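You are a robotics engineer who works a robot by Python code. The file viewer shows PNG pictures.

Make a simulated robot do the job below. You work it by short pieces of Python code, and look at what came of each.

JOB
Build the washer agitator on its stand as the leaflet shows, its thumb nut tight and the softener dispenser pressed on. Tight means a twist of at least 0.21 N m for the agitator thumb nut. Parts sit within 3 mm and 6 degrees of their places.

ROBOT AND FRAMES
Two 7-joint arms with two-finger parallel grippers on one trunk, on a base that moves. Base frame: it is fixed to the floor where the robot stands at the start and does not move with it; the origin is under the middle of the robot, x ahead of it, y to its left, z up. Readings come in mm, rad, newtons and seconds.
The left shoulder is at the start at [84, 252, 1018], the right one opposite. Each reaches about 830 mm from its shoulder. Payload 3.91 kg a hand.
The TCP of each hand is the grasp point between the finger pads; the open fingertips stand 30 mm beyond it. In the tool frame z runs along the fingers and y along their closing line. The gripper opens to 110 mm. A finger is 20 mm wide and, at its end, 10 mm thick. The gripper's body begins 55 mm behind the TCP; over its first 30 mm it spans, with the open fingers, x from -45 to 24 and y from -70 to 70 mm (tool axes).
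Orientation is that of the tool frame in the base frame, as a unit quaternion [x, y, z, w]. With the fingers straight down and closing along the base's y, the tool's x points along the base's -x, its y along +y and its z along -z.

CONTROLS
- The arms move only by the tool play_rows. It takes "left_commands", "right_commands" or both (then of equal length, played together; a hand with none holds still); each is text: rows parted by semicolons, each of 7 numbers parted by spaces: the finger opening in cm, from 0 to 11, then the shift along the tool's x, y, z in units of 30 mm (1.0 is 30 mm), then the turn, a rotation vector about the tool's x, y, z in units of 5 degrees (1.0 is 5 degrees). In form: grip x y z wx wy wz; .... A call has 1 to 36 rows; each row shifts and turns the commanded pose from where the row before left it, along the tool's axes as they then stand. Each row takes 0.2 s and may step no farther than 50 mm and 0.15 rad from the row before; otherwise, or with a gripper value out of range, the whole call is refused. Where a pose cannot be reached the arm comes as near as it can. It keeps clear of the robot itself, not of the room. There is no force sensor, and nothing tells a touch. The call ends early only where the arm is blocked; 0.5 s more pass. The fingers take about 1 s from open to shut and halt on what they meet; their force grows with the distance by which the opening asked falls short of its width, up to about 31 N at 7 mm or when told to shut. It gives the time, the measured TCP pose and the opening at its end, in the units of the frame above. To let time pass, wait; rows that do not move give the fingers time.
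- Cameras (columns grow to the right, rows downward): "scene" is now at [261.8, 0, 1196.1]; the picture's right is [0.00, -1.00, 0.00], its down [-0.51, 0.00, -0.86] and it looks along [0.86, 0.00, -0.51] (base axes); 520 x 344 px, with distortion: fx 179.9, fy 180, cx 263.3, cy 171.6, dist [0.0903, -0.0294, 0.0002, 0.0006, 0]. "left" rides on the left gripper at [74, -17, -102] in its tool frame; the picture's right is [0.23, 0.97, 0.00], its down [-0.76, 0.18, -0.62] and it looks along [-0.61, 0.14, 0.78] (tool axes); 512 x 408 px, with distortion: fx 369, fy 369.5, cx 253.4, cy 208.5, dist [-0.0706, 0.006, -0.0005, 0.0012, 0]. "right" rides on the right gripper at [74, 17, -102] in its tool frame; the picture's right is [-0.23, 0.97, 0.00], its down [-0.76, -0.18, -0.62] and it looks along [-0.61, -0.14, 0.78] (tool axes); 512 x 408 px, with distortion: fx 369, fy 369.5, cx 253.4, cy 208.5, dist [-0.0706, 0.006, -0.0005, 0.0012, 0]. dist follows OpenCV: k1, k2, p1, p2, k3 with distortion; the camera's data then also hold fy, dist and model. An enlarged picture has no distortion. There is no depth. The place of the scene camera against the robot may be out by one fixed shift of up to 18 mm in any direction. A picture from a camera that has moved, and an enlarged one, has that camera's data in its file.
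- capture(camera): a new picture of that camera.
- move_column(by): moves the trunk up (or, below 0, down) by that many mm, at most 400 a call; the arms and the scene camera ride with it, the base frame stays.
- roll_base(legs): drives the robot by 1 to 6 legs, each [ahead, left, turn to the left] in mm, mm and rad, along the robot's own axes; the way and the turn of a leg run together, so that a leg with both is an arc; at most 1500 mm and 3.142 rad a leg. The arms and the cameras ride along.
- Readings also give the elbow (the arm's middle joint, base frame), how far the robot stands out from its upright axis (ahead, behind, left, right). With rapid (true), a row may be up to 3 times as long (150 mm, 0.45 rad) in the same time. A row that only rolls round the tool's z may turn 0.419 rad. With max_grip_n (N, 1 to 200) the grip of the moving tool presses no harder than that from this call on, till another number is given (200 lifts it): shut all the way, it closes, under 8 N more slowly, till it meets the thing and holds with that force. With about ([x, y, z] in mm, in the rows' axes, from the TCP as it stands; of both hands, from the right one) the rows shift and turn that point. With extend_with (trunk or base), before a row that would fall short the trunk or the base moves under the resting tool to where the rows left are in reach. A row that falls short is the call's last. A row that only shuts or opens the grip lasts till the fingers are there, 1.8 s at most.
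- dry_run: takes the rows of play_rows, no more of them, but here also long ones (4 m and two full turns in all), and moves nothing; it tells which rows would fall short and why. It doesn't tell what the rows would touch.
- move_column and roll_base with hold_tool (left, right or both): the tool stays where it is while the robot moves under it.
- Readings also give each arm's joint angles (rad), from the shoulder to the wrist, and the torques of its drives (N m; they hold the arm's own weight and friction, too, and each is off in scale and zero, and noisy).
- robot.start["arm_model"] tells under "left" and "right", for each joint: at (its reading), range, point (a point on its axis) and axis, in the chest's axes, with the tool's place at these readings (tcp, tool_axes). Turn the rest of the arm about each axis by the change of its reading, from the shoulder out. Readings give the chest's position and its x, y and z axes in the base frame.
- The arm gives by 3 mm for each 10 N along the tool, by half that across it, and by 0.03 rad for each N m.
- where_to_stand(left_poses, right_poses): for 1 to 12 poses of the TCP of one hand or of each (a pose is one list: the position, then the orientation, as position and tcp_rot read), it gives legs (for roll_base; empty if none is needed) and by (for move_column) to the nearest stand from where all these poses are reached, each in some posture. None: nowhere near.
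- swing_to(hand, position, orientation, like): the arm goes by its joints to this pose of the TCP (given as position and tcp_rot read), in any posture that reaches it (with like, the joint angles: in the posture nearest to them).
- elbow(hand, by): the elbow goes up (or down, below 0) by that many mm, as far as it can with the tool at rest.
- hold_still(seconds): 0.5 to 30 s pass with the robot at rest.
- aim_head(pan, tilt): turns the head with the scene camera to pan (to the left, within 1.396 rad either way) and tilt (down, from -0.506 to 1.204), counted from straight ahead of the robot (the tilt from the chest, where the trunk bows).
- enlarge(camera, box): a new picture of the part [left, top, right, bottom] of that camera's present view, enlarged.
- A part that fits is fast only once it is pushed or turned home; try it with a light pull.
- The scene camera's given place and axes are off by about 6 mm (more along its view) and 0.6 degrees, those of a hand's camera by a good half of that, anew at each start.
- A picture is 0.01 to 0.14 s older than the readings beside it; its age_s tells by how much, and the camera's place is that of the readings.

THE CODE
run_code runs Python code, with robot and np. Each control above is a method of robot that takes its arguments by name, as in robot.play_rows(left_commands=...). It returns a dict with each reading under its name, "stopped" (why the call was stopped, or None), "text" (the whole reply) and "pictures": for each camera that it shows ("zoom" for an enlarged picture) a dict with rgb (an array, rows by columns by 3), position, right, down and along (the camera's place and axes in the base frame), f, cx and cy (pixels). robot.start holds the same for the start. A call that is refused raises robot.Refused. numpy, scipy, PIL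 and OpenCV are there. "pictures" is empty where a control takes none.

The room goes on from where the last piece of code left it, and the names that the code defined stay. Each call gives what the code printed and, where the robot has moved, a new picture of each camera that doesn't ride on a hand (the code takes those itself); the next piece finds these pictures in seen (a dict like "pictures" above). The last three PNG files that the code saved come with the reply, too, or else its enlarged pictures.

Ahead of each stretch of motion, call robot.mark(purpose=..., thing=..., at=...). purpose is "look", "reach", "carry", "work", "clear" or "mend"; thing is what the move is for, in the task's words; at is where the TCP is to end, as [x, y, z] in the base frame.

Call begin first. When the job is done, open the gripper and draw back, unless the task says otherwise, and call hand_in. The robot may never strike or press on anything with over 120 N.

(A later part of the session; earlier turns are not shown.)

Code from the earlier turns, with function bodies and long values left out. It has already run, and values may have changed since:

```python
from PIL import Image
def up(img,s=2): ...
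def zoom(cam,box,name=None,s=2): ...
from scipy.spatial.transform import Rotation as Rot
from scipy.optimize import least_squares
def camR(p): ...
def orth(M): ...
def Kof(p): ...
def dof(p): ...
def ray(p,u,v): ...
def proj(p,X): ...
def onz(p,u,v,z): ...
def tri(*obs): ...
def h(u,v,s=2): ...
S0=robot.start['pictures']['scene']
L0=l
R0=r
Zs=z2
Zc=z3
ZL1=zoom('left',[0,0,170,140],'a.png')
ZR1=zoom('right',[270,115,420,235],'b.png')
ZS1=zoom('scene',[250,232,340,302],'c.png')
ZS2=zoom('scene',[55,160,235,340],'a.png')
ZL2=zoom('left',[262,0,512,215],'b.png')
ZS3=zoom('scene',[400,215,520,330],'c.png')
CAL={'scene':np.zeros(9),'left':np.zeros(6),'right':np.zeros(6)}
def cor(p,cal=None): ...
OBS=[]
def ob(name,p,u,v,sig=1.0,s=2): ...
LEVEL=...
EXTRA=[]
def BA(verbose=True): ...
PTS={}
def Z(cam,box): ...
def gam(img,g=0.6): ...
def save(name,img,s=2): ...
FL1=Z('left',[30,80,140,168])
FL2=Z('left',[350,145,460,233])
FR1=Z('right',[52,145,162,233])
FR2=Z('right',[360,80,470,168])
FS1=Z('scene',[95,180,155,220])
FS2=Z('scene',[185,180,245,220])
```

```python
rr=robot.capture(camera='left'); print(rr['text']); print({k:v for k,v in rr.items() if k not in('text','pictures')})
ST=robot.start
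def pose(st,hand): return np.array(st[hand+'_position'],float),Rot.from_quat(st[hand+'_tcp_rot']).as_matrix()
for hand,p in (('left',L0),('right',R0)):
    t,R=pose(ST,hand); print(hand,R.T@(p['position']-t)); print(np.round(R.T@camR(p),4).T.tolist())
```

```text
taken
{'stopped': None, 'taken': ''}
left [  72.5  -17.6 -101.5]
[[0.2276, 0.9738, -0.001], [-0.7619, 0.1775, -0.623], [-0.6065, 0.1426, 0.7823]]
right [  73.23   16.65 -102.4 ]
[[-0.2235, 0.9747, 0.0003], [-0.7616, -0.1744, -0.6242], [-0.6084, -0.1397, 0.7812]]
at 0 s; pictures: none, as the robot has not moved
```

```python
FING=[(FL1,'left',1,-1,460,145),(FL1,'left',-1,-1,476,468),(FL2,'left',1,1,320,120),(FL2,'left',-1,1,170,386),
(FR1,'right',1,-1,421,79),(FR1,'right',-1,-1,556,324),(FR2,'right',1,1,171,138),(FR2,'right',-1,1,172,440),
(FS1,'left',1,1,434,464),(FS1,'left',-1,1,540,342),(FS2,'left',1,-1,371,461)]
for p,hand,sx,sy,u,v in FING:
    t,R=pose(ST,hand); o,d=ray(cor(p),*h(u,v,1.5)); o=R.T@(o-t); d=R.T@d
    o0,d0=ray(p,*h(u,v,1.5)); o0=R.T@(o0-t); d0=R.T@d0
    print(p['cam'],sx,sy,o+d*(30-o[2])/d[2],o0+d0*(30-o0[2])/d0[2])
print(tri((cor(FL2),*h(320,120,1.5)),(cor(FS1),*h(434,464,1.5))),tri((cor(FL2),*h(170,386,1.5)),(cor(FS1),*h(540,342,1.5))),tri((cor(FL1),*h(460,145,1.5)),(cor(FS2),*h(371,461,1.5))))
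```

```text
left 1 -1 [ 10.36 -61.49  30.  ] [  8.17 -63.31  30.  ]
left -1 -1 [-10.03 -61.39  30.  ] [-12.82 -63.13  30.  ]
left 1 1 [10.13 57.5  30.  ] [ 8.66 58.81 30.  ]
left -1 1 [-10.46  57.21  30.  ] [-12.48  58.64  30.  ]
right 1 -1 [ 10.05 -60.65  30.  ] [ 11.06 -58.28  30.  ]
right -1 -1 [ -9.72 -60.5   30.  ] [ -8.02 -58.12  30.  ]
right 1 1 [10.06 54.17 30.  ] [10.86 52.77 30.  ]
right -1 1 [-10.01  54.2   30.  ] [-8.53 52.75 30.  ]
scene 1 1 [ 6.28 58.71 30.  ] [20.92 64.33 30.  ]
scene -1 1 [-13.5   58.93  30.  ] [ 0.58 64.36 30.  ]
scene 1 -1 [  6.93 -57.28  30.  ] [ 22.66 -55.23  30.  ]
(array([ 468.57,  181.36, 1011.61]), [0.71, 0.71]) (array([ 488.45,  181.74, 1011.07]), [0.36, 0.36]) (array([ 467.99,   68.27, 1011.76]), [0.1, 0.1])
at 0 s; pictures: none, as the robot has not moved
```

```python
PRI=np.r_[[4,4,9,7,7,7,8,8,8],[2.5,2.5,6,4,4,4],[2.5,2.5,6,4,4,4]]
FOBS=[(p,pose(ST,hand),ST[hand+'_gripper_width'],sx,sy,*h(u,v,1.5)) for p,hand,sx,sy,u,v in FING]
FP=np.array([9.7,0.6,30.])
def BA(verbose=True,show=None):
    global FP
    names=sorted({o[0] for o in OBS}); idx={n:i for i,n in enumerate(names)}
    X0=[]
    for n in names:
        oo=[(cor(o[1]),o[2],o[3]) for o in OBS if o[0]==n]
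        X0.append(tri(*oo)[0] if len(oo)>1 else PTS[n])
    pics={id(o[1]):o[1] for o in OBS}; pics.update({id(o[0]):o[0] for o in FOBS})
    def unpack(x): return {'scene':x[:9],'left':x[9:15],'right':x[15:21]},x[21:24],x[24:].reshape(-1,3)
    def f(x):
        cal,fp,X=unpack(x); cp={k:cor(p,cal) for k,p in pics.items()}
        r=[x[:21]/PRI,(fp-[9.7,.6,30])/[.5,.5,1.]]
        for n,p,u,v,s in OBS: r.append((proj(cp[id(p)],X[idx[n]])[0]-[u,v])/s)
        r.append([(X[idx[a],2]-X[idx[b],2])/0.3 for a,b in LEVEL])
        P={n:X[i] for n,i in idx.items()}
        for e in EXTRA: r.append(np.atleast_1d(e(P,cal)))
        for p,(t,R),w,sx,sy,u,v in FOBS: r.append((proj(cp[id(p)],t+R@[sx*fp[0],sy*(w/2+fp[1]),fp[2]])[0]-[u,v])/3.)
        return np.concatenate(r)
    s=least_squares(f,np.r_[CAL['scene'],CAL['left'],CAL['right'],FP,np.ravel(X0)])
    cal,FP,X=unpack(s.x); C=np.linalg.inv(s.jac.T@s.jac); sd=np.sqrt(np.diag(C))
    CAL.update(cal); PTS.update({n:X[i] for n,i in idx.items()})
    if verbose:
        print('cost',s.cost,len(s.fun)); print(CAL,FP); print(sd[:24]); print('fing',s.fun[-2*len(FOBS):]*3)
        for n,i in idx.items():
            if show is None or n in show: print(n,X[i],sd[24+3*i:27+3*i],[np.round(proj(cor(o[1]),X[i])[0]-o[2:4],1).tolist() for o in OBS if o[0]==n])
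BA()
```

```text
cost 12.412205709424954 140
{'scene': array([-0.67, -0.61, 15.52,  1.42, -4.29, -7.39, 11.81,  2.68, -4.11]), 'left': array([ 2.17, -2.64, 11.19,  0.95,  1.23,  3.93]), 'right': array([ 3.03,  0.58, -0.66, -2.47,  0.13, -2.27])} [ 9.66  0.78 29.5 ]
[3.59 3.59 6.03 3.31 2.99 2.05 5.51 3.73 4.42 0.5  0.73 1.2  3.12 2.95 1.7  0.59 0.69 1.25 2.29 3.26 1.83 0.12 0.38 0.93]
fing [ 1.01 -0.17 -0.65  0.93 -1.58 -0.5   1.06 -0.43  0.68 -0.59 -0.38  0.78  0.3   0.56 -0.08 -0.87 -1.59  0.8   0.75 -0.43  0.58 -0.63]
FL [648.61  -7.89 728.62] [2.3  1.06 3.05] [[-0.0, 0.2], [0.2, 0.1], [0.3, 0.4]]
FR [ 651.2  -146.15  728.61] [2.33 1.55 3.05] [[0.1, -0.8], [0.0, 0.8], [-0.2, -0.2]]
NL [510.36 -10.2  728.64] [1.45 0.95 3.05] [[0.7, 0.3], [1.0, 0.3]]
NR [ 513.09 -148.34  728.62] [1.62 1.38 3.06] [[0.4, 0.1], [0.5, -0.0]]
boltL [579.41   3.66 726.32] [1.74 0.82 2.93] [[0.4, -0.2], [0.4, -0.2]]
boltR [ 582.35 -159.91  726.31] [1.91 1.35 2.93] [[0.2, -0.5], [0.4, -0.5]]
cam [ 563.03 -419.04  746.43] [3.91 4.89 5.73] [[-0.0, 0.0], [-0.0, 0.0]]
cover [ 599.64 -279.98  729.51] [3.27 2.5  4.53] [[-0.2, 0.7], [-0.0, 0.4]]
dog1 [623.05  92.57 740.2 ] [2.5  0.93 3.75] [[-0.0, 0.0], [-0.0, 0.0]]
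finA [601.84 195.66 732.39] [2.69 1.64 4.64] [[0.4, 0.1], [0.2, 0.0]]
finA_in [576.   266.24 763.95] [3.45 3.29 6.56] [[-0.1, 0.2], [-0.1, 0.1]]
finB [461.5  256.77 732.38] [1.41 2.21 4.64] [[0.0, -0.8], [0.1, -0.4]]
finB_in [532.94 285.   763.95] [2.73 3.57 6.55] [[-0.4, -0.1], [-0.2, -0.0]]
finC [521.66 400.92 732.39] [1.94 3.93 4.64] [[0.2, 0.3], [0.1, 0.1]]
finCt [525.33 401.15 758.77] [2.54 5.38 6.36] [[0.0, 0.0], [0.0, 0.0]]
nut [716.65  99.68 739.13] [3.95 1.13 4.59] [[-0.2, 0.3], [-0.2, 0.2]]
pegNL [571.32 -68.65 749.72] [1.57 0.97 2.57] [[-0.2, 0.2], [-0.1, -0.6], [-0.3, -0.3]]
pegNR [571.58 -88.01 749.72] [1.58 1.04 2.57] [[-0.1, -0.4], [-0.4, -0.0], [-0.8, -0.5]]
pegtop [580.93 -78.4  789.51] [1.5  0.95 2.3 ] [[0.1, 0.0], [0.1, 0.4], [0.2, 0.5]]
at 0 s; pictures: none, as the robot has not moved
```

```python
def vert_z(p,u,v,xy):
    o,d=ray(p,u,v); t=np.dot(np.array(xy)-o[:2],d[:2])/np.dot(d[:2],d[:2]); X=o+t*d; return X[2],np.linalg.norm(X[:2]-xy)
print('table',vert_z(cor(ZS1),*h(257,647),PTS['NL'][:2]),vert_z(cor(ZS1),*h(862,641),PTS['NR'][:2]),vert_z(cor(ZR1),*h(131,229),PTS['NR'][:2]))
def circ2d(P):
    P=np.array(P)[:,:2];A=np.c_[2*P,np.ones(len(P))];s=np.linalg.lstsq(A,(P**2).sum(1),rcond=None)[0];c=s[:2];r=np.sqrt(s[2]+c@c);return c,r,np.std(np.linalg.norm(P-c,axis=1))
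def circ_on(p,uvs,z,s=2): return circ2d([onz(cor(p),*h(u,v,s),z) for u,v in uvs])
def circ_axis(p,uvs,xy,s=2):
    f=lambda z: np.linalg.norm(circ_on(p,uvs,z[0],s)[0]-xy)
    from scipy.optimize import minimize_scalar
    m=minimize_scalar(lambda z:f([z]),bounds=(700,p['position'][2]-40),method='bounded'); return m.x,circ_on(p,uvs,m.x,s),m.fun
ZS4=Z('scene',[320,145,420,215]); save('a.png',ZS4['rgb'])
ZS5=Z('scene',[60,155,160,265]); save('b.png',ZS5['rgb'])
for z in (724,728):
  print(circ_on(ZL2,[(103,490),(125,372),(205,246),(330,138),(480,79),(600,73),(720,107),(820,200),(866,340),(150,658),(260,745),(380,774)],z))
  print(circ_on(ZS2,[(276,570),(300,632),(380,665),(480,649),(600,578),(680,484),(708,395),(690,329),(620,293)],z))
```

```text
table (np.float64(721.1372173027695), np.float64(0.07072298112409701)) (np.float64(721.1260530680795), np.float64(0.2612030488274958)) (np.float64(721.6121323153704), np.float64(0.05368874950773727))
(array([565.63, 300.38]), np.float64(120.32145113182011), np.float64(0.38561147955679426))
(array([565.44, 300.31]), np.float64(120.0059852894635), np.float64(0.37829852955825705))
(array([564.12, 298.52]), np.float64(119.12720361061241), np.float64(0.381784102565591))
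(array([563.03, 297.73]), np.float64(118.9639205137888), np.float64(0.375013596965984))
at 0 s; pictures: a.png, b.png
```

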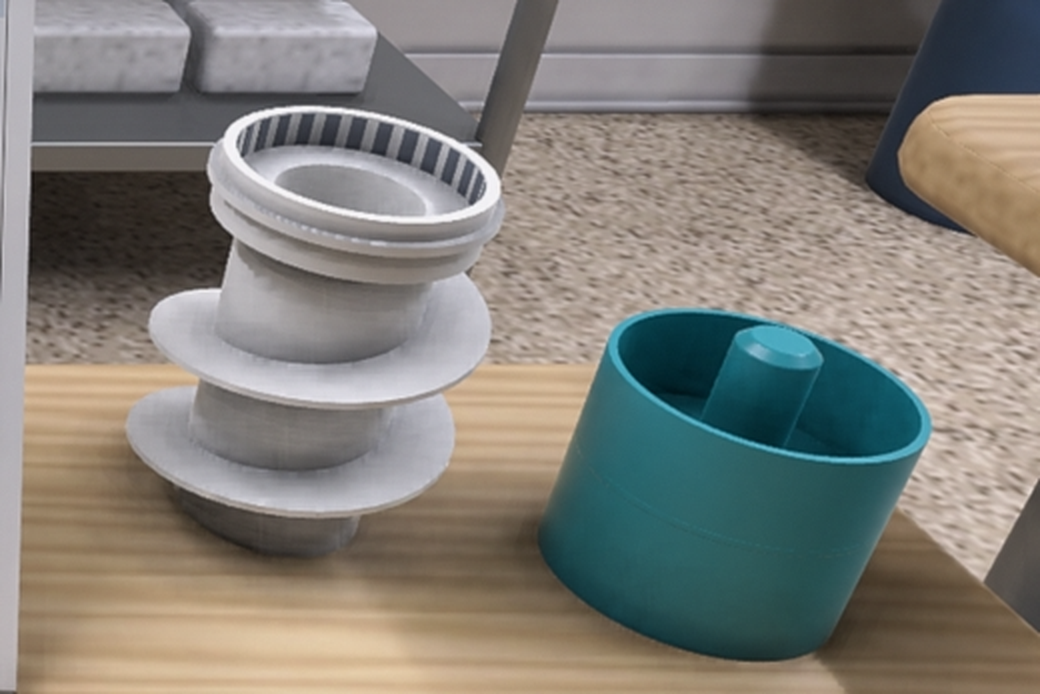

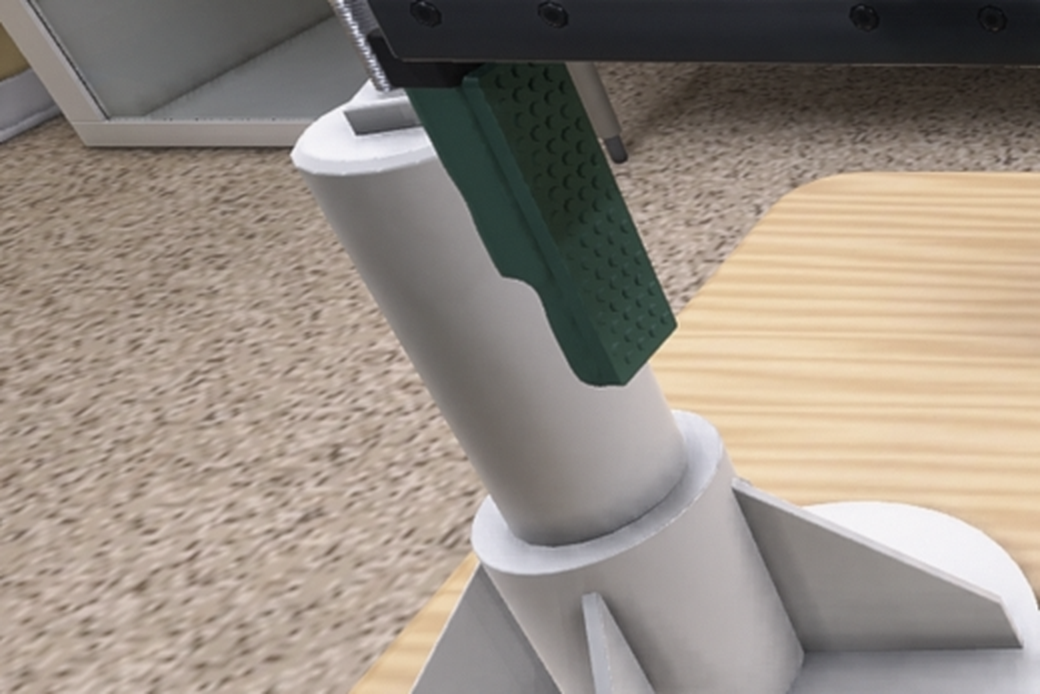

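```python
bc=np.array([565,299.8])
print('shoulder',circ_axis(ZS5,[(472,535),(483,562),(525,574),(590,562),(660,528),(708,483),(723,445),(708,419),(680,409)],bc))
print('post foot',circ_axis(ZS5,[(505,520),(522,541),(555,546),(610,533),(660,503),(686,466)],bc))
print('post top',circ_axis(ZS5,[(290,156),(303,171),(345,175),(400,169),(437,159)],bc))
print('key',vert_z(cor(ZS5),*h(343,110),bc),vert_z(cor(ZS5),*h(385,90),bc),vert_z(cor(ZS5),*h(340,0),bc))
TZ=721.2
c=circ_on(ZS4,[(538,535),(555,578),(610,620),(690,650),(770,659),(820,647)],TZ); print('disp bottom',c)
rim=[(607,350),(625,320),(680,308),(760,316),(850,347),(915,395),(931,432),(905,457),(850,464),(760,450),(670,415),(620,378)]
print(circ_axis(ZS4,rim,c[0]))
c=circ_on(ZS4,[(176,500),(205,527),(250,549),(300,557),(340,549),(357,532)],TZ); print('auger bottom',c)
rimA=[(223,142),(245,117),(310,106),(390,115),(460,143),(501,187),(480,213),(410,222),(320,208),(250,178)]
print(circ_axis(ZS4,rimA,c[0]))
for z in (830,840,850,860): print(z,circ_on(ZS4,rimA,z))
print('table front',[onz(cor(R0),*h(u,v),TZ) for u,v in [(0,252),(280,180),(600,95),(950,10)]])
print('leaflet',[onz(cor(Zs),*h(u,v),TZ) for u,v in [(782,72),(200,52)]],onz(cor(ZS2),*h(722,205),TZ))
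print('dogs',onz(cor(Zc),*h(735,122),TZ+17),onz(cor(Zc),*h(1035,350),TZ+17),onz(cor(FR1),*h(276,84,1.5),TZ+17))
```

```text
shoulder (np.float64(870.5786296809392), (array([565.25, 299.56]), np.float64(35.738958206560724), np.float64(0.22863851337550767)), np.float64(0.34874998897753434))
post foot (np.float64(871.1426259250576), (array([565.1, 299.7]), np.float64(26.057316108392325), np.float64(0.29516623707518697)), np.float64(0.14246296423978788))
post top (np.float64(1013.7145702053308), (array([566.7 , 298.19]), np.float64(27.549320199264905), np.float64(0.1780981860230901)), np.float64(2.344662279942812))
key (np.float64(1022.9818461129519), np.float64(11.020483598300517)) (np.float64(1025.0712836238174), np.float64(1.337423784876321)) (np.float64(1051.872650564277), np.float64(0.8288026481847507))
disp bottom (array([ 844.75, -464.18]), np.float64(50.77370441849438), np.float64(0.7411085095837548))
(np.float64(812.3367375858046), (array([ 844.6 , -464.35]), np.float64(51.55393990368938), np.float64(0.5992782777135371)), np.float64(0.22790962622757377))
auger bottom (array([ 888.92, -316.41]), np.float64(36.76179730828844), np.float64(0.360835131506862))
(np.float64(879.7845998422023), (array([ 888.86, -316.53]), np.float64(47.6307763199111), np.float64(0.4749989769213156)), np.float64(0.12927080702341823))
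830 (array([ 987.09, -368.77]), np.float64(55.408972884013444), np.float64(0.5525672152683073))
840 (array([ 967.36, -358.27]), np.float64(53.84660287625754), np.float64(0.5369864455939923))
850 (array([ 947.63, -347.78]), np.float64(52.284232868518515), np.float64(0.5214056759196608))
860 (array([ 927.9 , -337.29]), np.float64(50.721862860772674), np.float64(0.5058249062453418))
table front [array([ 388.73, -527.56,  721.2 ]), array([ 389.66, -317.41,  721.2 ]), array([ 384.55, -114.44,  721.2 ]), array([378.56,  84.59, 721.2 ])]
leaflet [array([ 774.62, -184.7 ,  721.2 ]), array([785.5 , 108.78, 721.2 ])] [788.51 234.17 721.2 ]
dogs [ 672.75 -504.18  738.2 ] [ 579.89 -530.37  738.2 ] [ 454.88 -414.26  738.2 ]
at 0 s; pictures: none, as the robot has not moved
```

```python
from scipy.spatial.transform import Slerp
D=np.pi/180
def Rz(a): return Rot.from_euler('z',a,degrees=True).as_matrix()
def ori(head,pitch=90,roll=0):
    th=pitch*D; z=np.array([np.cos(th),0,-np.sin(th)]); y=np.array([0,1.,0]); x=np.cross(y,z)
    return Rz(head)@np.c_[x,y,z]@Rz(roll)
def quat(R): return Rot.from_matrix(R).as_quat().tolist()
CMD={hd:[*pose(ST,hd),11.0] for hd in('left','right')}
def plan(start,wps,win=3):
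    # wps: (pos,R,grip_cm,v mm/row); returns poses per row
    P=[np.array(start[0],float)];Rs=[start[1]];G=[start[2]];T=[0.]
    for w in wps:
        p=np.array(w[0],float);R=Rs[-1] if w[1] is None else w[1];g=G[-1] if w[2] is None else w[2];v=w[3]
        a=np.linalg.norm(Rot.from_matrix(Rs[-1].T@R).as_rotvec())
        T.append(T[-1]+max(np.linalg.norm(p-P[-1])/v,a/(w[4] if len(w)>4 else 0.135),0.05));P.append(p);Rs.append(R);G.append(g)
    n=int(np.ceil(T[-1]-1e-6));T=np.array(T)*n/T[-1];P=np.array(P);sl=Slerp(T,Rot.from_matrix(Rs))
    out=[];W=win-1
    for k in range(1,n+W+1):
        ts=np.clip(k-W*(np.arange(8)+.5)/8,0,T[-1]) if W else np.clip([k],0,T[-1])
        out.append((np.array([np.interp(ts,T,P[:,i]).mean() for i in range(3)]),sl(ts).mean().as_matrix(),float(np.interp(ts,T,G).mean())))
    return out
def rows(start,poses):
    t,R=start[0],start[1];s=[]
    for p,Q,g in poses:
        d=R.T@(p-t)/30;w=Rot.from_matrix(R.T@Q).as_rotvec()/(5*D)
        s.append(f"{min(max(g,0),11):.3f} "+" ".join(f"{x:.5f}" for x in np.r_[d,w]));t,R=p,Q
    return s
def dry(hand,wps,start=None):
    st=CMD[hand]; ps=[]
    for w in wps: ps.append((np.array(w[0],float),w[1] if w[1] is not None else (ps[-1][1] if ps else st[1]),11))
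    r=robot.dry_run(**{hand+'_commands':';'.join(rows(st,ps))}); print(r['text']); return r
def report(r,hands=('left','right')):
    global ST
    ST=r
    if r.get('stopped'): print('STOPPED',r['stopped'])
    for hd in hands:
        t,R=pose(r,hd); c=CMD[hd]
        print(hd,'pos',t,'err',t-c[0],'rot err(deg)',Rot.from_matrix(R@c[1].T).as_rotvec()/D,'w',r[hd+'_gripper_width'],'\n  q',r[hd+'_joint angles'],'\n  tau',r[hd+'_joint torques'],'elbow',r[hd+'_elbow'])
    print('t',r['clock'],'chest',r['chest position'],'base',r['robot x, y, heading'])
def play(left=None,right=None,quiet=False,**kw):
    PS={k:v for k,v in(('left',left),('right',right)) if v}
    n=max(len(v) for v in PS.values())
    for k in PS: PS[k]=list(PS[k])+[PS[k][-1]]*(n-len(PS[k]))
    for i in range(0,n,36):
        a={k+'_commands':';'.join(rows(CMD[k],v[i:i+36])) for k,v in PS.items()}
        r=robot.play_rows(**a,**kw)
        for k,v in PS.items(): CMD[k]=list(v[i:i+36][-1])
        if r.get('stopped'): print(r['text']); break
    global ST; ST=r
    if not quiet: report(r,PS.keys())
    return r
def move(hand,wps,win=3,**kw): return play(**{hand:plan(CMD[hand],wps,win)},**kw)
def grip(hand,g,n=1,**kw):
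    c=CMD[hand]; return play(**{hand:[(c[0],c[1],g)]*n},**kw)
def cap(cam,name=None,s=2):
    p=robot.capture(camera=cam)['pictures'][cam]; p['cam']=cam
    if name: save(name,p['rgb'],s)
    return p
R1=ori(-15,15);R2=ori(-35,15)
g=np.array([565,299.8,945])
dry('left',[(g-R1[:,2]*110,R1),(g,R1),(g+[0,0,90],R1),([581,-78.4,1035],R2),([581,-78.4,973],R2),(np.array([581,-78.4,973])-R2[:,2]*110,R2)])
for pit in (15,30,45,90):
    Ra=ori(0,pit); Rb=ori(20,pit)
    print(pit,robot.where_to_stand(right_poses=[[889,-316,872]+quat(Ra)])['text'])
    print(pit,robot.where_to_stand(right_poses=[[889,-316,872]+quat(Ra),[581,-78,1270]+quat(Rb)])['text'])
print(robot.where_to_stand(right_poses=[[845,-464,820]+quat(ori(0)),[581,-78,1190]+quat(ori(0))])['text'])
print(robot.where_to_stand(right_poses=[[845,-464,820]+quat(ori(0))])['text'])
print(robot.where_to_stand(right_poses=[[673,-504,755]+quat(ori(0)),[581,-78,1140]+quat(ori(0))])['text'])
```

```text
left hand would fall short: row 1, 2 (row 1: joint 4 at its end (1 is at the shoulder); short by 61.0 mm and 0.384 rad; another posture of the arm reaches the last pose; with extend_with the robot looks for a place from which the rows are in reach)
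15 legs: [[150.0, 0.0, 0.0]]
by: 0.0
15 legs: [[150.0, 75.0, 0.0]]
by: 0.0
30 legs: [[150.0, 0.0, 0.0]]
by: 0.0
30 legs: [[150.0, 75.0, 0.0]]
by: 0.0
45 legs: [[150.0, 0.0, 0.0]]
by: -100.0
45 legs: [[225.0, 150.0, 0.0]]
by: 0.0
90 legs: [[300.0, 0.0, 0.0]]
by: 0.0
90 legs: [[225.0, 0.0, 0.0], [0.0, 0.0, 0.524]]
by: 0.0
legs: [[225.0, -150.0, 0.0], [0.0, 0.0, 0.262]]
by: 100.0
legs: [[300.0, 0.0, 0.0]]
by: 0.0
legs: [[150.0, 0.0, 0.0]]
by: 0.0
at 0 s; pictures: scene
```

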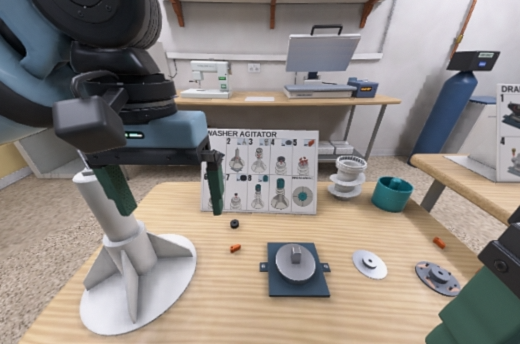

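```python
AM=robot.start['arm_model']
def rod(a,th):
    K=np.array([[0,-a[2],a[1]],[a[2],0,-a[0]],[-a[1],a[0],0]]);return np.eye(3)+np.sin(th)*K+(1-np.cos(th))*K@K
MD={hd:dict(at=np.array(m['at']),rng=np.array(m['range']),pt=np.array(m['point']),ax=np.array(m['axis'])/np.linalg.norm(m['axis'],axis=1)[:,None],tcp=np.array(m['tcp']),R=orth(np.array(m['tool_axes']).T)) for hd,m in AM.items()}
def chest(st): return np.array(st['chest position'],float),orth(np.array(st['chest axes']).T)
def fk(hd,q,ch):
    m=MD[hd];R=ch[1].copy();t=ch[0].copy();P=[];A=[]
    for i in range(7):
        P.append(t+R@m['pt'][i]);A.append(R@m['ax'][i]);Q=rod(m['ax'][i],q[i]-m['at'][i]);t=t+R@(m['pt'][i]-Q@m['pt'][i]);R=R@Q
    return t+R@m['tcp'],R@m['R'],np.array(P),np.array(A)
def ik(hd,p,R,ch,q0,it=60,center=0.0):
    m=MD[hd];q=np.array(q0,float);lo,hi=m['rng'].T
    for k in range(it):
        t,Q,P,A=fk(hd,q,ch);e=np.r_[(p-t)/300,Rot.from_matrix(R@Q.T).as_rotvec()]
        J=np.vstack([np.cross(A,t-P).T/300,A.T]);Jp=J.T@np.linalg.inv(J@J.T+1e-3*np.eye(6));dq=Jp@e
        if center and k<it-8:
            g=np.exp(-(q-lo)/.2)-np.exp(-(hi-q)/.2);dq+=center*(np.eye(7)-np.linalg.pinv(J)@J)@g
        q=np.clip(q+np.clip(dq,-.3,.3),lo,hi)
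        if not center and np.linalg.norm(e)<1e-4:break
    t,Q,P,A=fk(hd,q,ch);err=np.linalg.norm(p-t)+300*np.linalg.norm(Rot.from_matrix(R@Q.T).as_rotvec())
    return q,err,np.min(np.minimum(q-lo,hi-q)),P
for hd in('left','right'):
    t,Q,P,A=fk(hd,ST[hd+'_joint angles'],chest(ST));print(t,P[3],P[5],ST[hd+'_position'],ST[hd+'_elbow'])
    for q4 in (0.035,2.513):
        q=np.array(ST[hd+'_joint angles']);q[3]=q4;P=fk(hd,q,chest(ST))[2];print(np.linalg.norm(P[5]-P[1]))
def seq(hd,poses,ch,q0=None):
    q=np.array(ST[hd+'_joint angles'] if q0 is None else q0);t,R=fk(hd,q,ch)[:2]
    for p,Q in poses:
        p=np.array(p,float);sl=Slerp([0,1],Rot.from_matrix([R,Q]));worst=0
        for s in np.linspace(0,1,7)[1:]:
            q,e,mg,P=ik(hd,t+(p-t)*s,sl(s).as_matrix(),ch,q,20,0.15);worst=max(worst,e)
        t,R=p,Q;print(p.round(),'err %.1f worst %.1f margin %.2f'%(e,worst,mg),q,'elb',P[3].round())
    return q
ch=chest(ST)
for hd_,pit in((-15,15),(20,20),(-15,30),(-40,20)):
    R1=ori(hd_,pit);R2=ori(hd_-20,pit);print(hd_,pit)
    seq('left',[(g-R1[:,2]*80,R1),(g,R1),(g+[0,0,90],R1),([581,-78.4,1035],R2),([581,-78.4,973],R2),(np.array([581,-78.4,973])-R2[:,2]*80,R2)],ch)
```

```text
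[ 482.    128.16 1035.77] [ 382.52  385.8  1088.03] [ 481.97  128.12 1225.75] [481.1, 127.8, 1035.9] [381.1, 385.2, 1086.4]
640.9018651643852
256.0542920278376
[ 329.32 -159.56 1067.22] [ 352.09 -429.79 1110.14] [ 329.   -159.4  1257.27] [328.8, -159.4, 1066.6] [352.0, -428.9, 1108.8]
640.9743089131463
256.129507914585
-15 15
[490. 320. 966.] err 0.0 worst 0.0 margin 0.00 [ 2.02  1.63 -1.44  2.51  0.4  -0.66  1.25] elb [  95.  586. 1021.]
[565. 300. 945.] err 0.0 worst 0.0 margin 0.22 [ 1.94  1.38 -1.4   2.29  0.32 -0.69  1.27] elb [ 177.  573. 1001.]
[ 565.  300. 1035.] err 0.0 worst 0.0 margin 0.24 [ 2.11  1.35 -1.26  2.27  0.74 -0.8   1.01] elb [ 184.  571. 1021.]
[ 581.  -78. 1035.] err 0.0 worst 0.0 margin 0.60 [ 2.13  0.31 -1.32  1.91  0.47 -1.1   1.15] elb [ 410.  326. 1011.]
[581. -78. 973.] err 0.0 worst 0.0 margin 0.58 [ 2.    0.32 -1.37  1.94  0.31 -1.07  1.19] elb [405. 330. 967.]
[518. -34. 994.] err 0.0 worst 0.0 margin 0.28 [ 2.01  0.45 -1.33  2.23  0.36 -1.23  1.23] elb [394. 371. 975.]
20 20
[494. 274. 972.] err 21.7 worst 21.7 margin 0.00 [ 2.48  1.   -1.81  2.51  0.5  -1.81  1.79] elb [ 281.  517. 1072.]
[565. 300. 945.] err 0.0 worst 0.0 margin 0.20 [ 2.29  1.03 -1.73  2.31  0.35 -1.59  1.67] elb [ 279.  523. 1036.]
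[ 565.  300. 1035.] err 0.0 worst 0.0 margin 0.24 [ 2.39  1.03 -1.52  2.28  0.58 -1.65  1.49] elb [ 278.  521. 1061.]
[ 581.  -78. 1035.] err 0.0 worst 0.0 margin 0.38 [ 2.48  0.02 -1.62  1.71  0.65 -1.63  1.68] elb [ 403.  230. 1117.]
[581. -78. 973.] err 0.0 worst 0.0 margin 0.38 [ 2.39  0.01 -1.71  1.74  0.55 -1.63  1.77] elb [ 411.  227. 1084.]
[ 506.  -78. 1000.] err 0.0 worst 0.0 margin 0.25 [ 2.57 -0.03 -1.72  1.94  0.75 -1.76  1.95] elb [ 393.  214. 1141.]
-15 30
[498. 318. 985.] err 0.0 worst 0.0 margin 0.09 [ 2.17  1.52 -1.32  2.42  1.04 -0.93  0.85] elb [ 132.  583. 1025.]
[565. 300. 945.] err 0.0 worst 0.0 margin 0.28 [ 2.02  1.32 -1.32  2.24  0.85 -0.89  0.9 ] elb [ 196.  567. 1008.]
[ 565.  300. 1035.] err 0.0 worst 0.0 margin 0.34 [ 2.15  1.26 -1.15  2.17  1.12 -1.07  0.75] elb [ 213.  560. 1026.]
[ 581.  -78. 1035.] err 0.0 worst 0.0 margin 0.66 [ 2.22  0.26 -1.28  1.8   0.83 -1.22  0.98] elb [ 413.  310. 1041.]
[581. -78. 973.] err 0.0 worst 0.0 margin 0.67 [ 2.12  0.28 -1.35  1.85  0.7  -1.17  1.04] elb [ 412.  316. 1005.]
[ 524.  -39. 1013.] err 0.0 worst 0.0 margin 0.42 [ 2.19  0.4  -1.29  2.09  0.8  -1.31  1.11] elb [ 402.  354. 1030.]
-40 20
[507. 348. 972.] err 0.0 worst 0.0 margin 0.36 [ 1.98  1.65 -1.32  2.16  2.06 -0.43 -0.47] elb [  88.  586. 1025.]
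[565. 300. 945.] err 0.0 worst 0.0 margin 0.45 [ 1.91  1.41 -1.3   2.06  1.67 -0.37 -0.14] elb [ 165.  576. 1004.]
[ 565.  300. 1035.] err 0.0 worst 0.0 margin 0.48 [ 2.03  1.38 -1.15  2.03  1.73 -0.61 -0.06] elb [ 177.  573. 1017.]
[ 581.  -78. 1035.] err 0.0 worst 0.0 margin 0.74 [ 2.12  0.41 -1.25  1.78  1.12 -0.72  0.47] elb [ 401.  357. 1009.]
[581. -78. 973.] err 0.0 worst 0.0 margin 0.71 [ 1.98  0.42 -1.28  1.81  0.98 -0.67  0.48] elb [396. 361. 966.]
[ 543.  -13. 1000.] err 0.0 worst 0.0 margin 0.48 [ 1.99  0.63 -1.21  2.03  1.07 -0.72  0.49] elb [368. 424. 977.]
at 0 s; pictures: none, as the robot has not moved
```

```python
ZT=Z('right',[0,0,256,150]);save('a.png',gam(ZT['rgb'],.5))
ZT2=Z('right',[230,0,512,120]);save('b.png',gam(ZT2['rgb'],.5))
for u,v in [(195,120),(310,80)]: print(onz(cor(R0),*h(u,v),0))
```

```text
[ 480.77 -695.82    0.  ]
[ 468.96 -496.57    0.  ]
at 0 s; pictures: a.png, b.png
```

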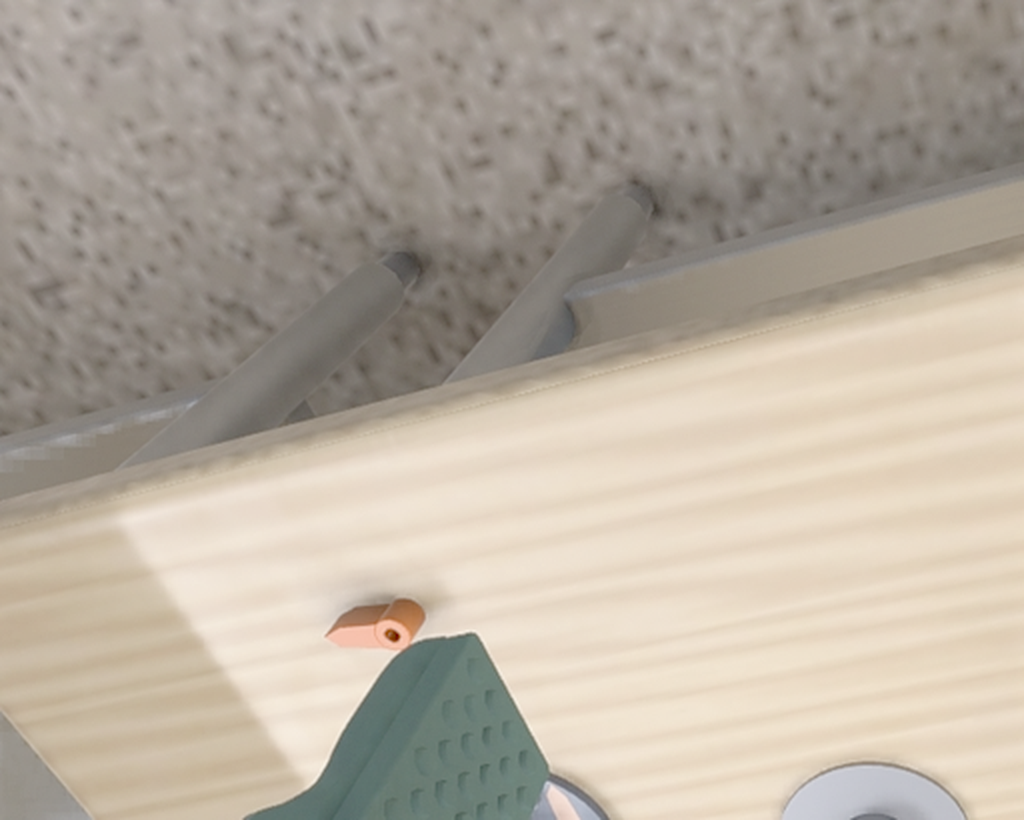

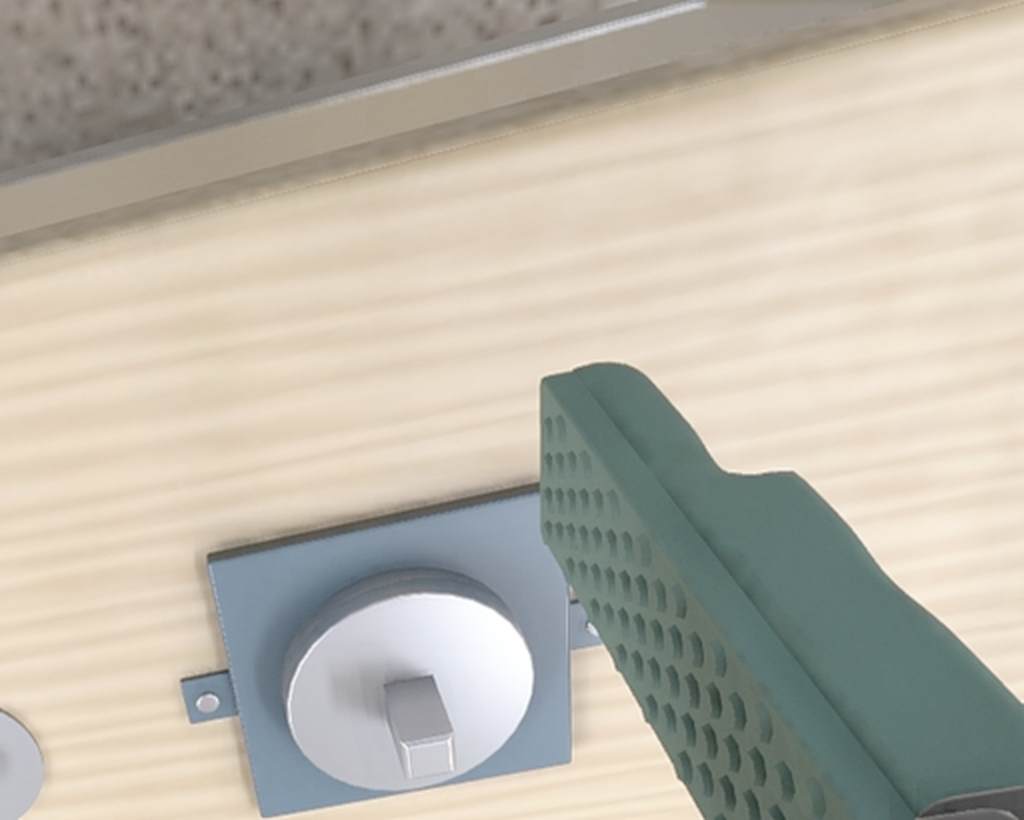

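```python
def handpts(w):
    P=[]
    for sy in(-1,1):
        for z in np.linspace(-55,30,18):
            th=10 if z>5 else 20
            for x in(-10,0,10):
                for y in(0,th): P.append([x,sy*(w/2+y),z])
    for z in(-55,-70,-85):
        for x in np.linspace(-45,24,6):
            for y in np.linspace(-70,70,15): P.append([x,y,z])
    for x in(55,95):
        for y in(-40,0,40):
            for z in(-85,-125):P.append([x,y,z])
    return np.array(P)
def clear(poses,cyls):
    out=[]
    for p,R,g in poses:
        X=p+handpts(g*10)@R.T;m=1e9
        for (cx,cy,r,z0,z1) in cyls:
            dr=np.hypot(X[:,0]-cx,X[:,1]-cy)-r;dz=np.maximum(z0-X[:,2],X[:,2]-z1)
            m=min(m,np.min(np.where((dr>0)&(dz>0),np.hypot(dr,dz),np.maximum(dr,dz))))
        out.append(round(m))
    return out
def check(hand,poses):
    ch=chest(ST);q=np.array(ST[hand+'_joint angles']);es=[];ms=[]
    for p,R,g in poses:
        q,e,mg,P=ik(hand,p,R,ch,q,20,.15);es.append(e);ms.append(mg)
    print('model: worst err %.1f'%max(es),'margins',np.round(ms,2),'q',q,'elbow',P[3])
    print(robot.dry_run(**{hand+'_commands':';'.join(rows(CMD[hand],poses[:36]))})['text'])
def basecyl(c,z0): return [(c[0],c[1],121,z0,z0+40),(c[0],c[1],75,z0,z0+140),(c[0],c[1],36,z0,z0+150),(c[0],c[1],26,z0,z0+297),(c[0],c[1],5,z0,z0+365)]
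HB=-25
u=Rz(HB)[:,0]
gB=np.r_[bc,945]-6*u
pre=gB-72*u+[0,0,35]
P1=plan(CMD['left'],[([458,235,1020],ori(-12,58),11,32),(pre+[-8,0,5],ori(HB,34),11,30),(pre,ori(HB,32),11,20)])
P2=plan(P1[-1],[(gB,ori(HB,22),8.0,20)])
print(len(P1),clear(P1+P2,basecyl(bc,TZ)));check('left',P1+P2)
```

```text
11 [92, 80, 67, 56, 46, 38, 31, 31, 40, 46, 47, 44, 35, 26, 20, 17, 15, 14]
model: worst err 0.0 margins [0.18 0.26 0.31 0.35 0.29 0.21 0.16 0.15 0.16 0.18 0.19 0.19 0.2  0.22 0.24 0.27 0.29 0.29] q [ 1.91  1.41 -1.3   2.22  0.87 -0.55  0.75] elbow [ 164.43  576.05 1005.25]
every row is in reach
at 0 s; pictures: scene
```

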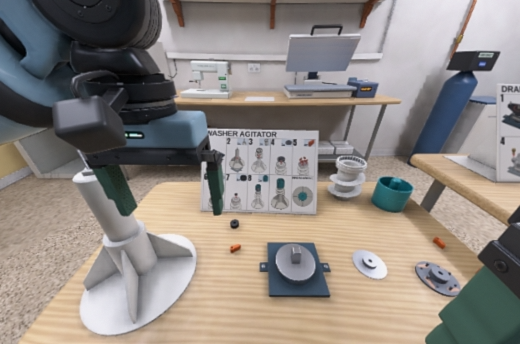

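```python
robot.mark(purpose='reach',thing='agitator base',at=gB.tolist())
r=play(left=P1)
L1=cap('left','a.png'); S1=cap('scene')
t,R=pose(ST,'left'); print(R.T@(L1['position']-t), np.round(R.T@camR(L1),4).T.tolist()); print(S1['position'],S1['along'])
ZS6=Z('scene',[195,122,325,220]);save('b.png',ZS6['rgb'])
```

```text
left pos [494.2 335.6 978.4] err [-0.11  2.84 -1.6 ] rot err(deg) [0.08 0.02 0.08] w 110.2 
  q [2.0, 1.593, -1.168, 2.327, 1.353, -0.782, 0.445] 
  tau [6.91, 1.48, 7.92, -0.65, -0.34, 0.78, 0.23] elbow [105.0, 586.4, 1023.7]
t 2.7 chest [68.0, -0.1, 1029.3] base [1.4, -0.4, -0.003]
[  73.45  -21.2  -101.9 ] [[0.2275, 0.9739, -0.0017], [-0.7627, 0.177, -0.622], [-0.6054, 0.1429, 0.783]]
[ 261.9    0.  1195.6] [ 0.86  0.   -0.51]
at 3 s; pictures: scene, a.png, b.png
```

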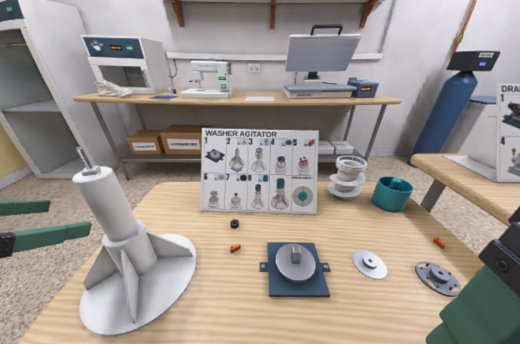

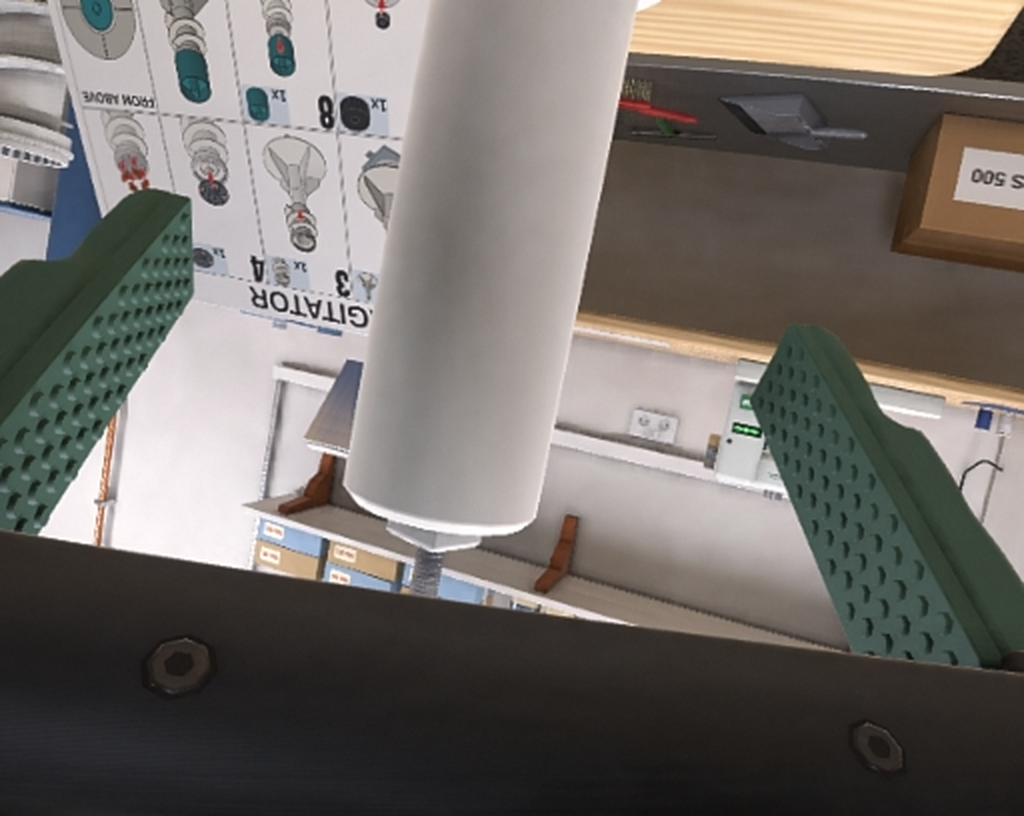

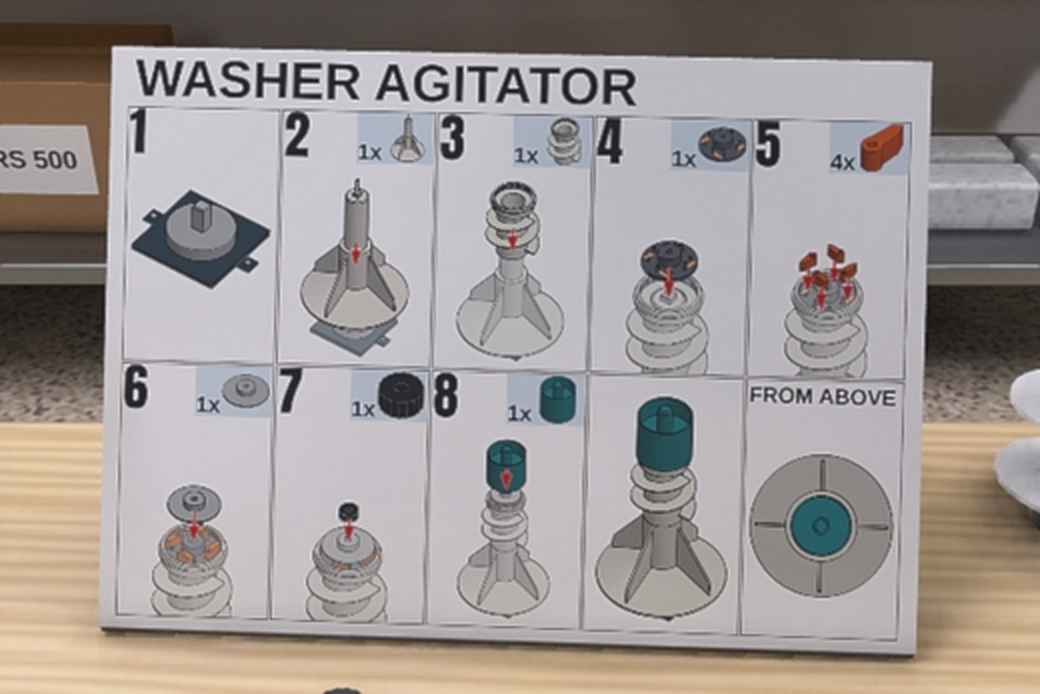

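```python
rr=robot.dry_run(left_commands='11 0 0 0 0 0 0'); print(rr.keys())
L1b=cap('left'); print(L1['position'],L1b['position'],L1['along'],L1b['along'])
c=CMD['left']; print(c[1].T@(L1b['position']-c[0]), np.round(c[1].T@camR(L1b),4).T.tolist())
ZS7=Z('scene',[55,140,135,195]);save('a.png',ZS7['rgb'])
ZL3=Z('left',[150,190,300,310]);save('b.png',ZL3['rgb'])
ZL4=Z('left',[40,45,130,135]);save('c.png',ZL4['rgb'][::-1,::-1])
```

```text
dict_keys(['stopped', 'text', 'every row is in reach', 'pictures'])
[371.6 369.2 970.2] [371.6 369.2 970.2] [ 0.95 -0.29  0.1 ] [ 0.95 -0.29  0.1 ]
[  75.4   -18.84 -102.18] [[0.2273, 0.9739, -0.0037], [-0.7634, 0.1757, -0.6216], [-0.6047, 0.1442, 0.7833]]
at 3 s; pictures: scene, a.png, b.png, c.png
```

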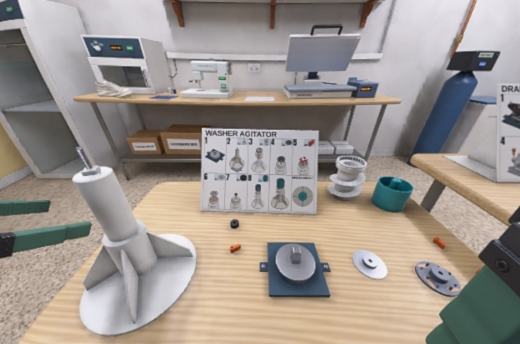

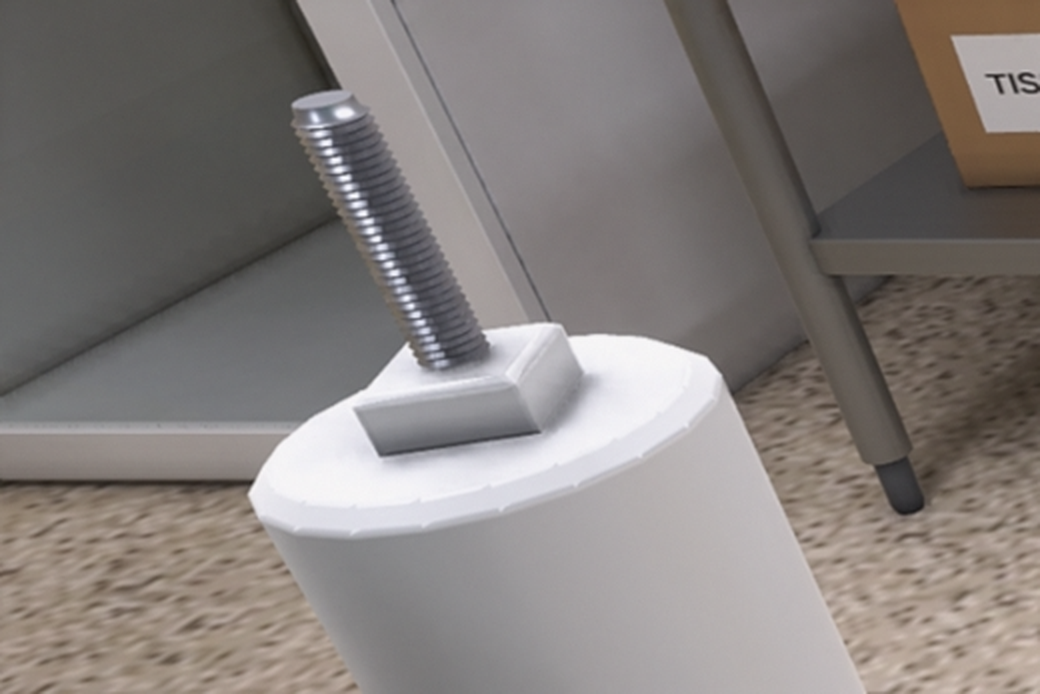

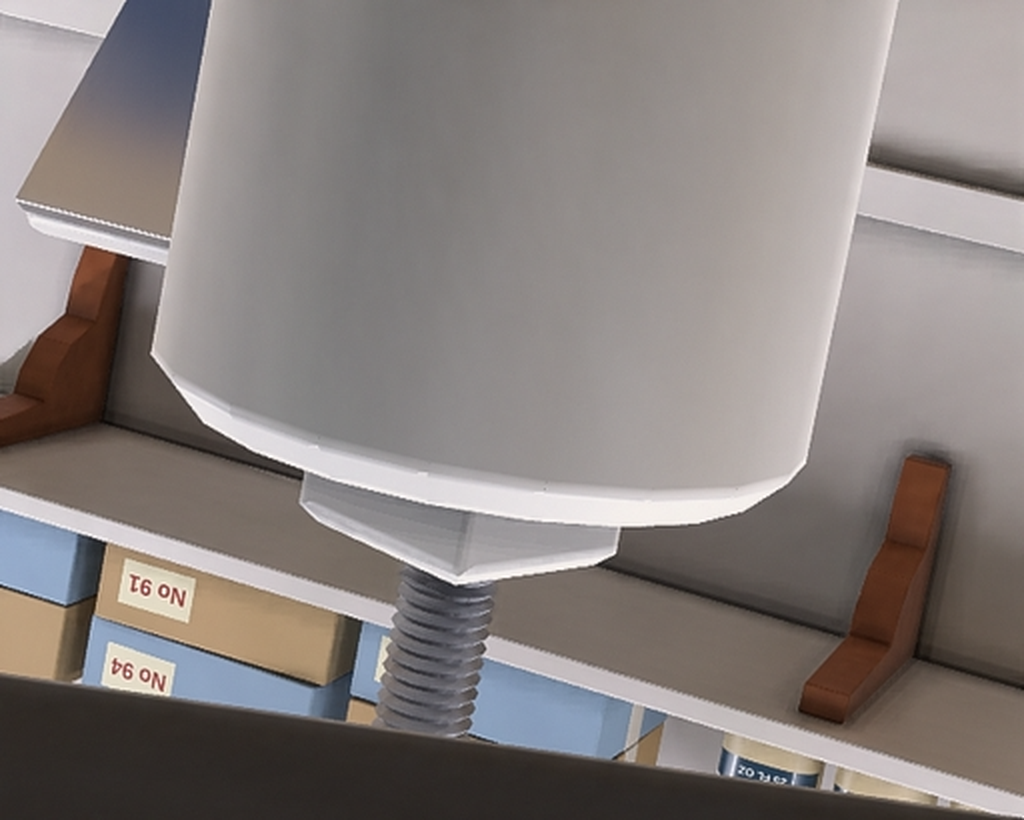

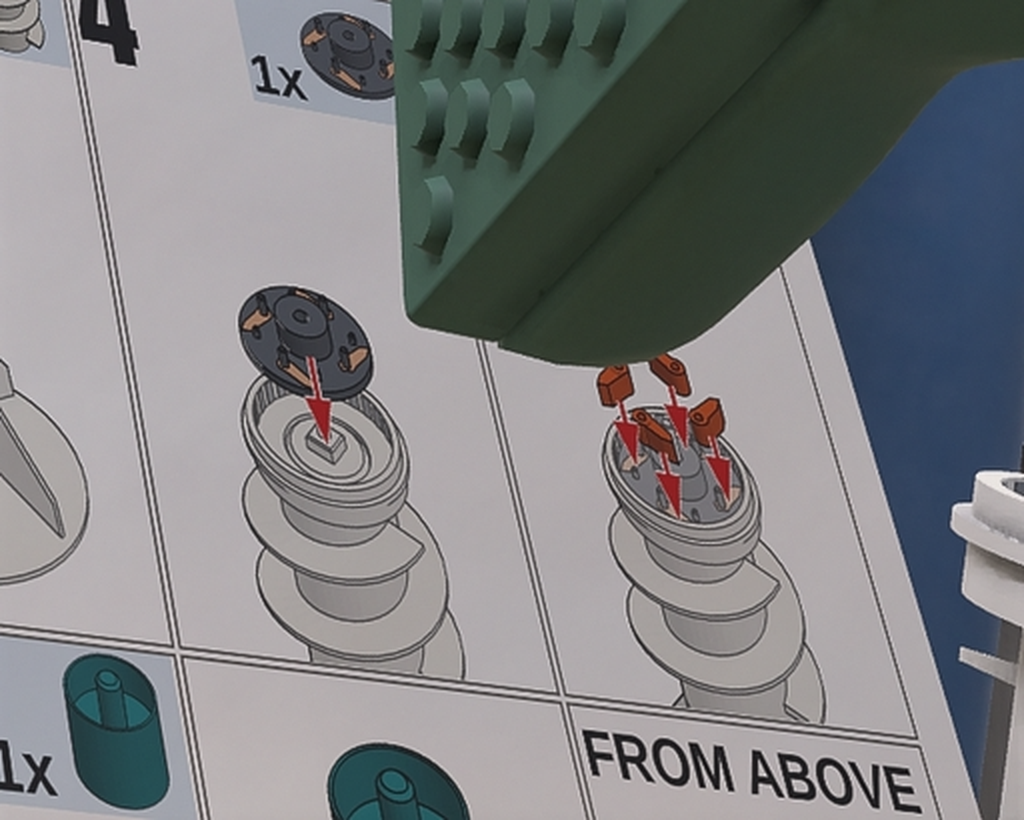

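```python
r=robot.hold_still(seconds=0.5);report(r)
L1c=cap('left');R1c=cap('right')
for hand,p in (('left',L1c),('right',R1c)):
    t,R=pose(ST,hand); print(hand,p['position'],R.T@(p['position']-t),np.round(R.T@camR(p),4).T.tolist(),ST[hand+'_tcp_rot'])
def axis_from_edges(obs,r=None,c0=(565,300)):
    # obs: (pic,u,v) silhouette points of an upright cylinder
    rays=[ray(cor(p),*h(u,v)) for p,u,v in obs]
    def f(x):
        rr=x[2] if r is None else r
        return [abs((x[0]-o[0])*d[1]-(x[1]-o[1])*d[0])/np.hypot(d[0],d[1])-rr for o,d in rays]
    s=least_squares(f,[*c0,26] if r is None else list(c0));return s.x,s.fun
e1=[(ZL3,211,0),(ZL3,152,352),(ZL3,898,0),(ZL3,806,462),(L1,431,0),(L1,630,40)]
e2=[(ZS7,264,526),(ZS7,362,692),(ZS7,724,382),(ZS7,864,692),(ZS5,505,520),(ZS5,680,432)]
print(axis_from_edges(e1+e2));print(axis_from_edges(e1,26));print(axis_from_edges(e2,26))
print('stud top',vert_z(cor(ZS7),*h(323,100),bc),'stud foot',vert_z(cor(ZS7),*h(450,352),bc))
print('key corner',tri((cor(ZS7),*h(353,408)),(cor(ZL3),*h(459,583))),tri((cor(ZS7),*h(514,385)),(cor(ZL3),*h(301,505))))
```

```text
left pos [494.2 335.5 978.5] err [-0.11  2.74 -1.5 ] rot err(deg) [0.14 0.27 0.08] w 110.2 
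  q [2.002, 1.593, -1.168, 2.327, 1.353, -0.784, 0.447] 
  tau [6.95, 1.39, 7.95, -0.56, -0.26, 0.83, 0.2] elbow [105.0, 586.4, 1023.7]
right pos [ 328.8 -159.4 1066.6] err [0. 0. 0.] rot err(deg) [0. 0. 0.] w 109.9 
  q [2.45, 0.637, -0.995, 2.164, -0.92, 2.011, -1.398] 
  tau [8.6, -2.49, 4.04, -4.06, 0.12, 0.05, 0.0] elbow [352.0, -428.9, 1108.8]
t 3.2 chest [68.0, -0.1, 1029.3] base [1.4, -0.4, -0.003]
left [371.6 369.  970.4] [  73.8   -21.29 -101.58] [[0.2276, 0.9738, -0.0018], [-0.7603, 0.1765, -0.6251], [-0.6084, 0.1436, 0.7806]] [0.189, 0.855, -0.104, 0.471]
right [ 255.6 -142.6 1169. ] [  73.23   16.65 -102.4 ] [[-0.2235, 0.9747, 0.0004], [-0.7616, -0.1743, -0.6243], [-0.6085, -0.1397, 0.7812]] [0.001, 1.0, 0.0, 0.0]
(array([565.17, 299.24,  25.79]), array([ 0.32,  0.24,  0.14,  0.1 , -0.18,  0.13, -0.34, -0.22,  0.26, -0.15,  0.14, -0.44]))
(array([565.79, 299.  ]), array([ 0.19,  0.11,  0.02, -0.03, -0.31,  0.  ]))
(array([568.83, 303.11]), array([-0.2 , -0.08,  0.37, -0.04,  0.28, -0.34]))
stud top (np.float64(1063.1182523016737), np.float64(1.0098235837244838)) stud foot (np.float64(1026.1902991407374), np.float64(0.49701170547864376))
key corner (array([ 554.16,  304.22, 1023.58]), [0.39, 0.39]) (array([ 560.6 ,  287.68, 1023.3 ]), [0.65, 0.65])
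at 3 s; pictures: scene
```

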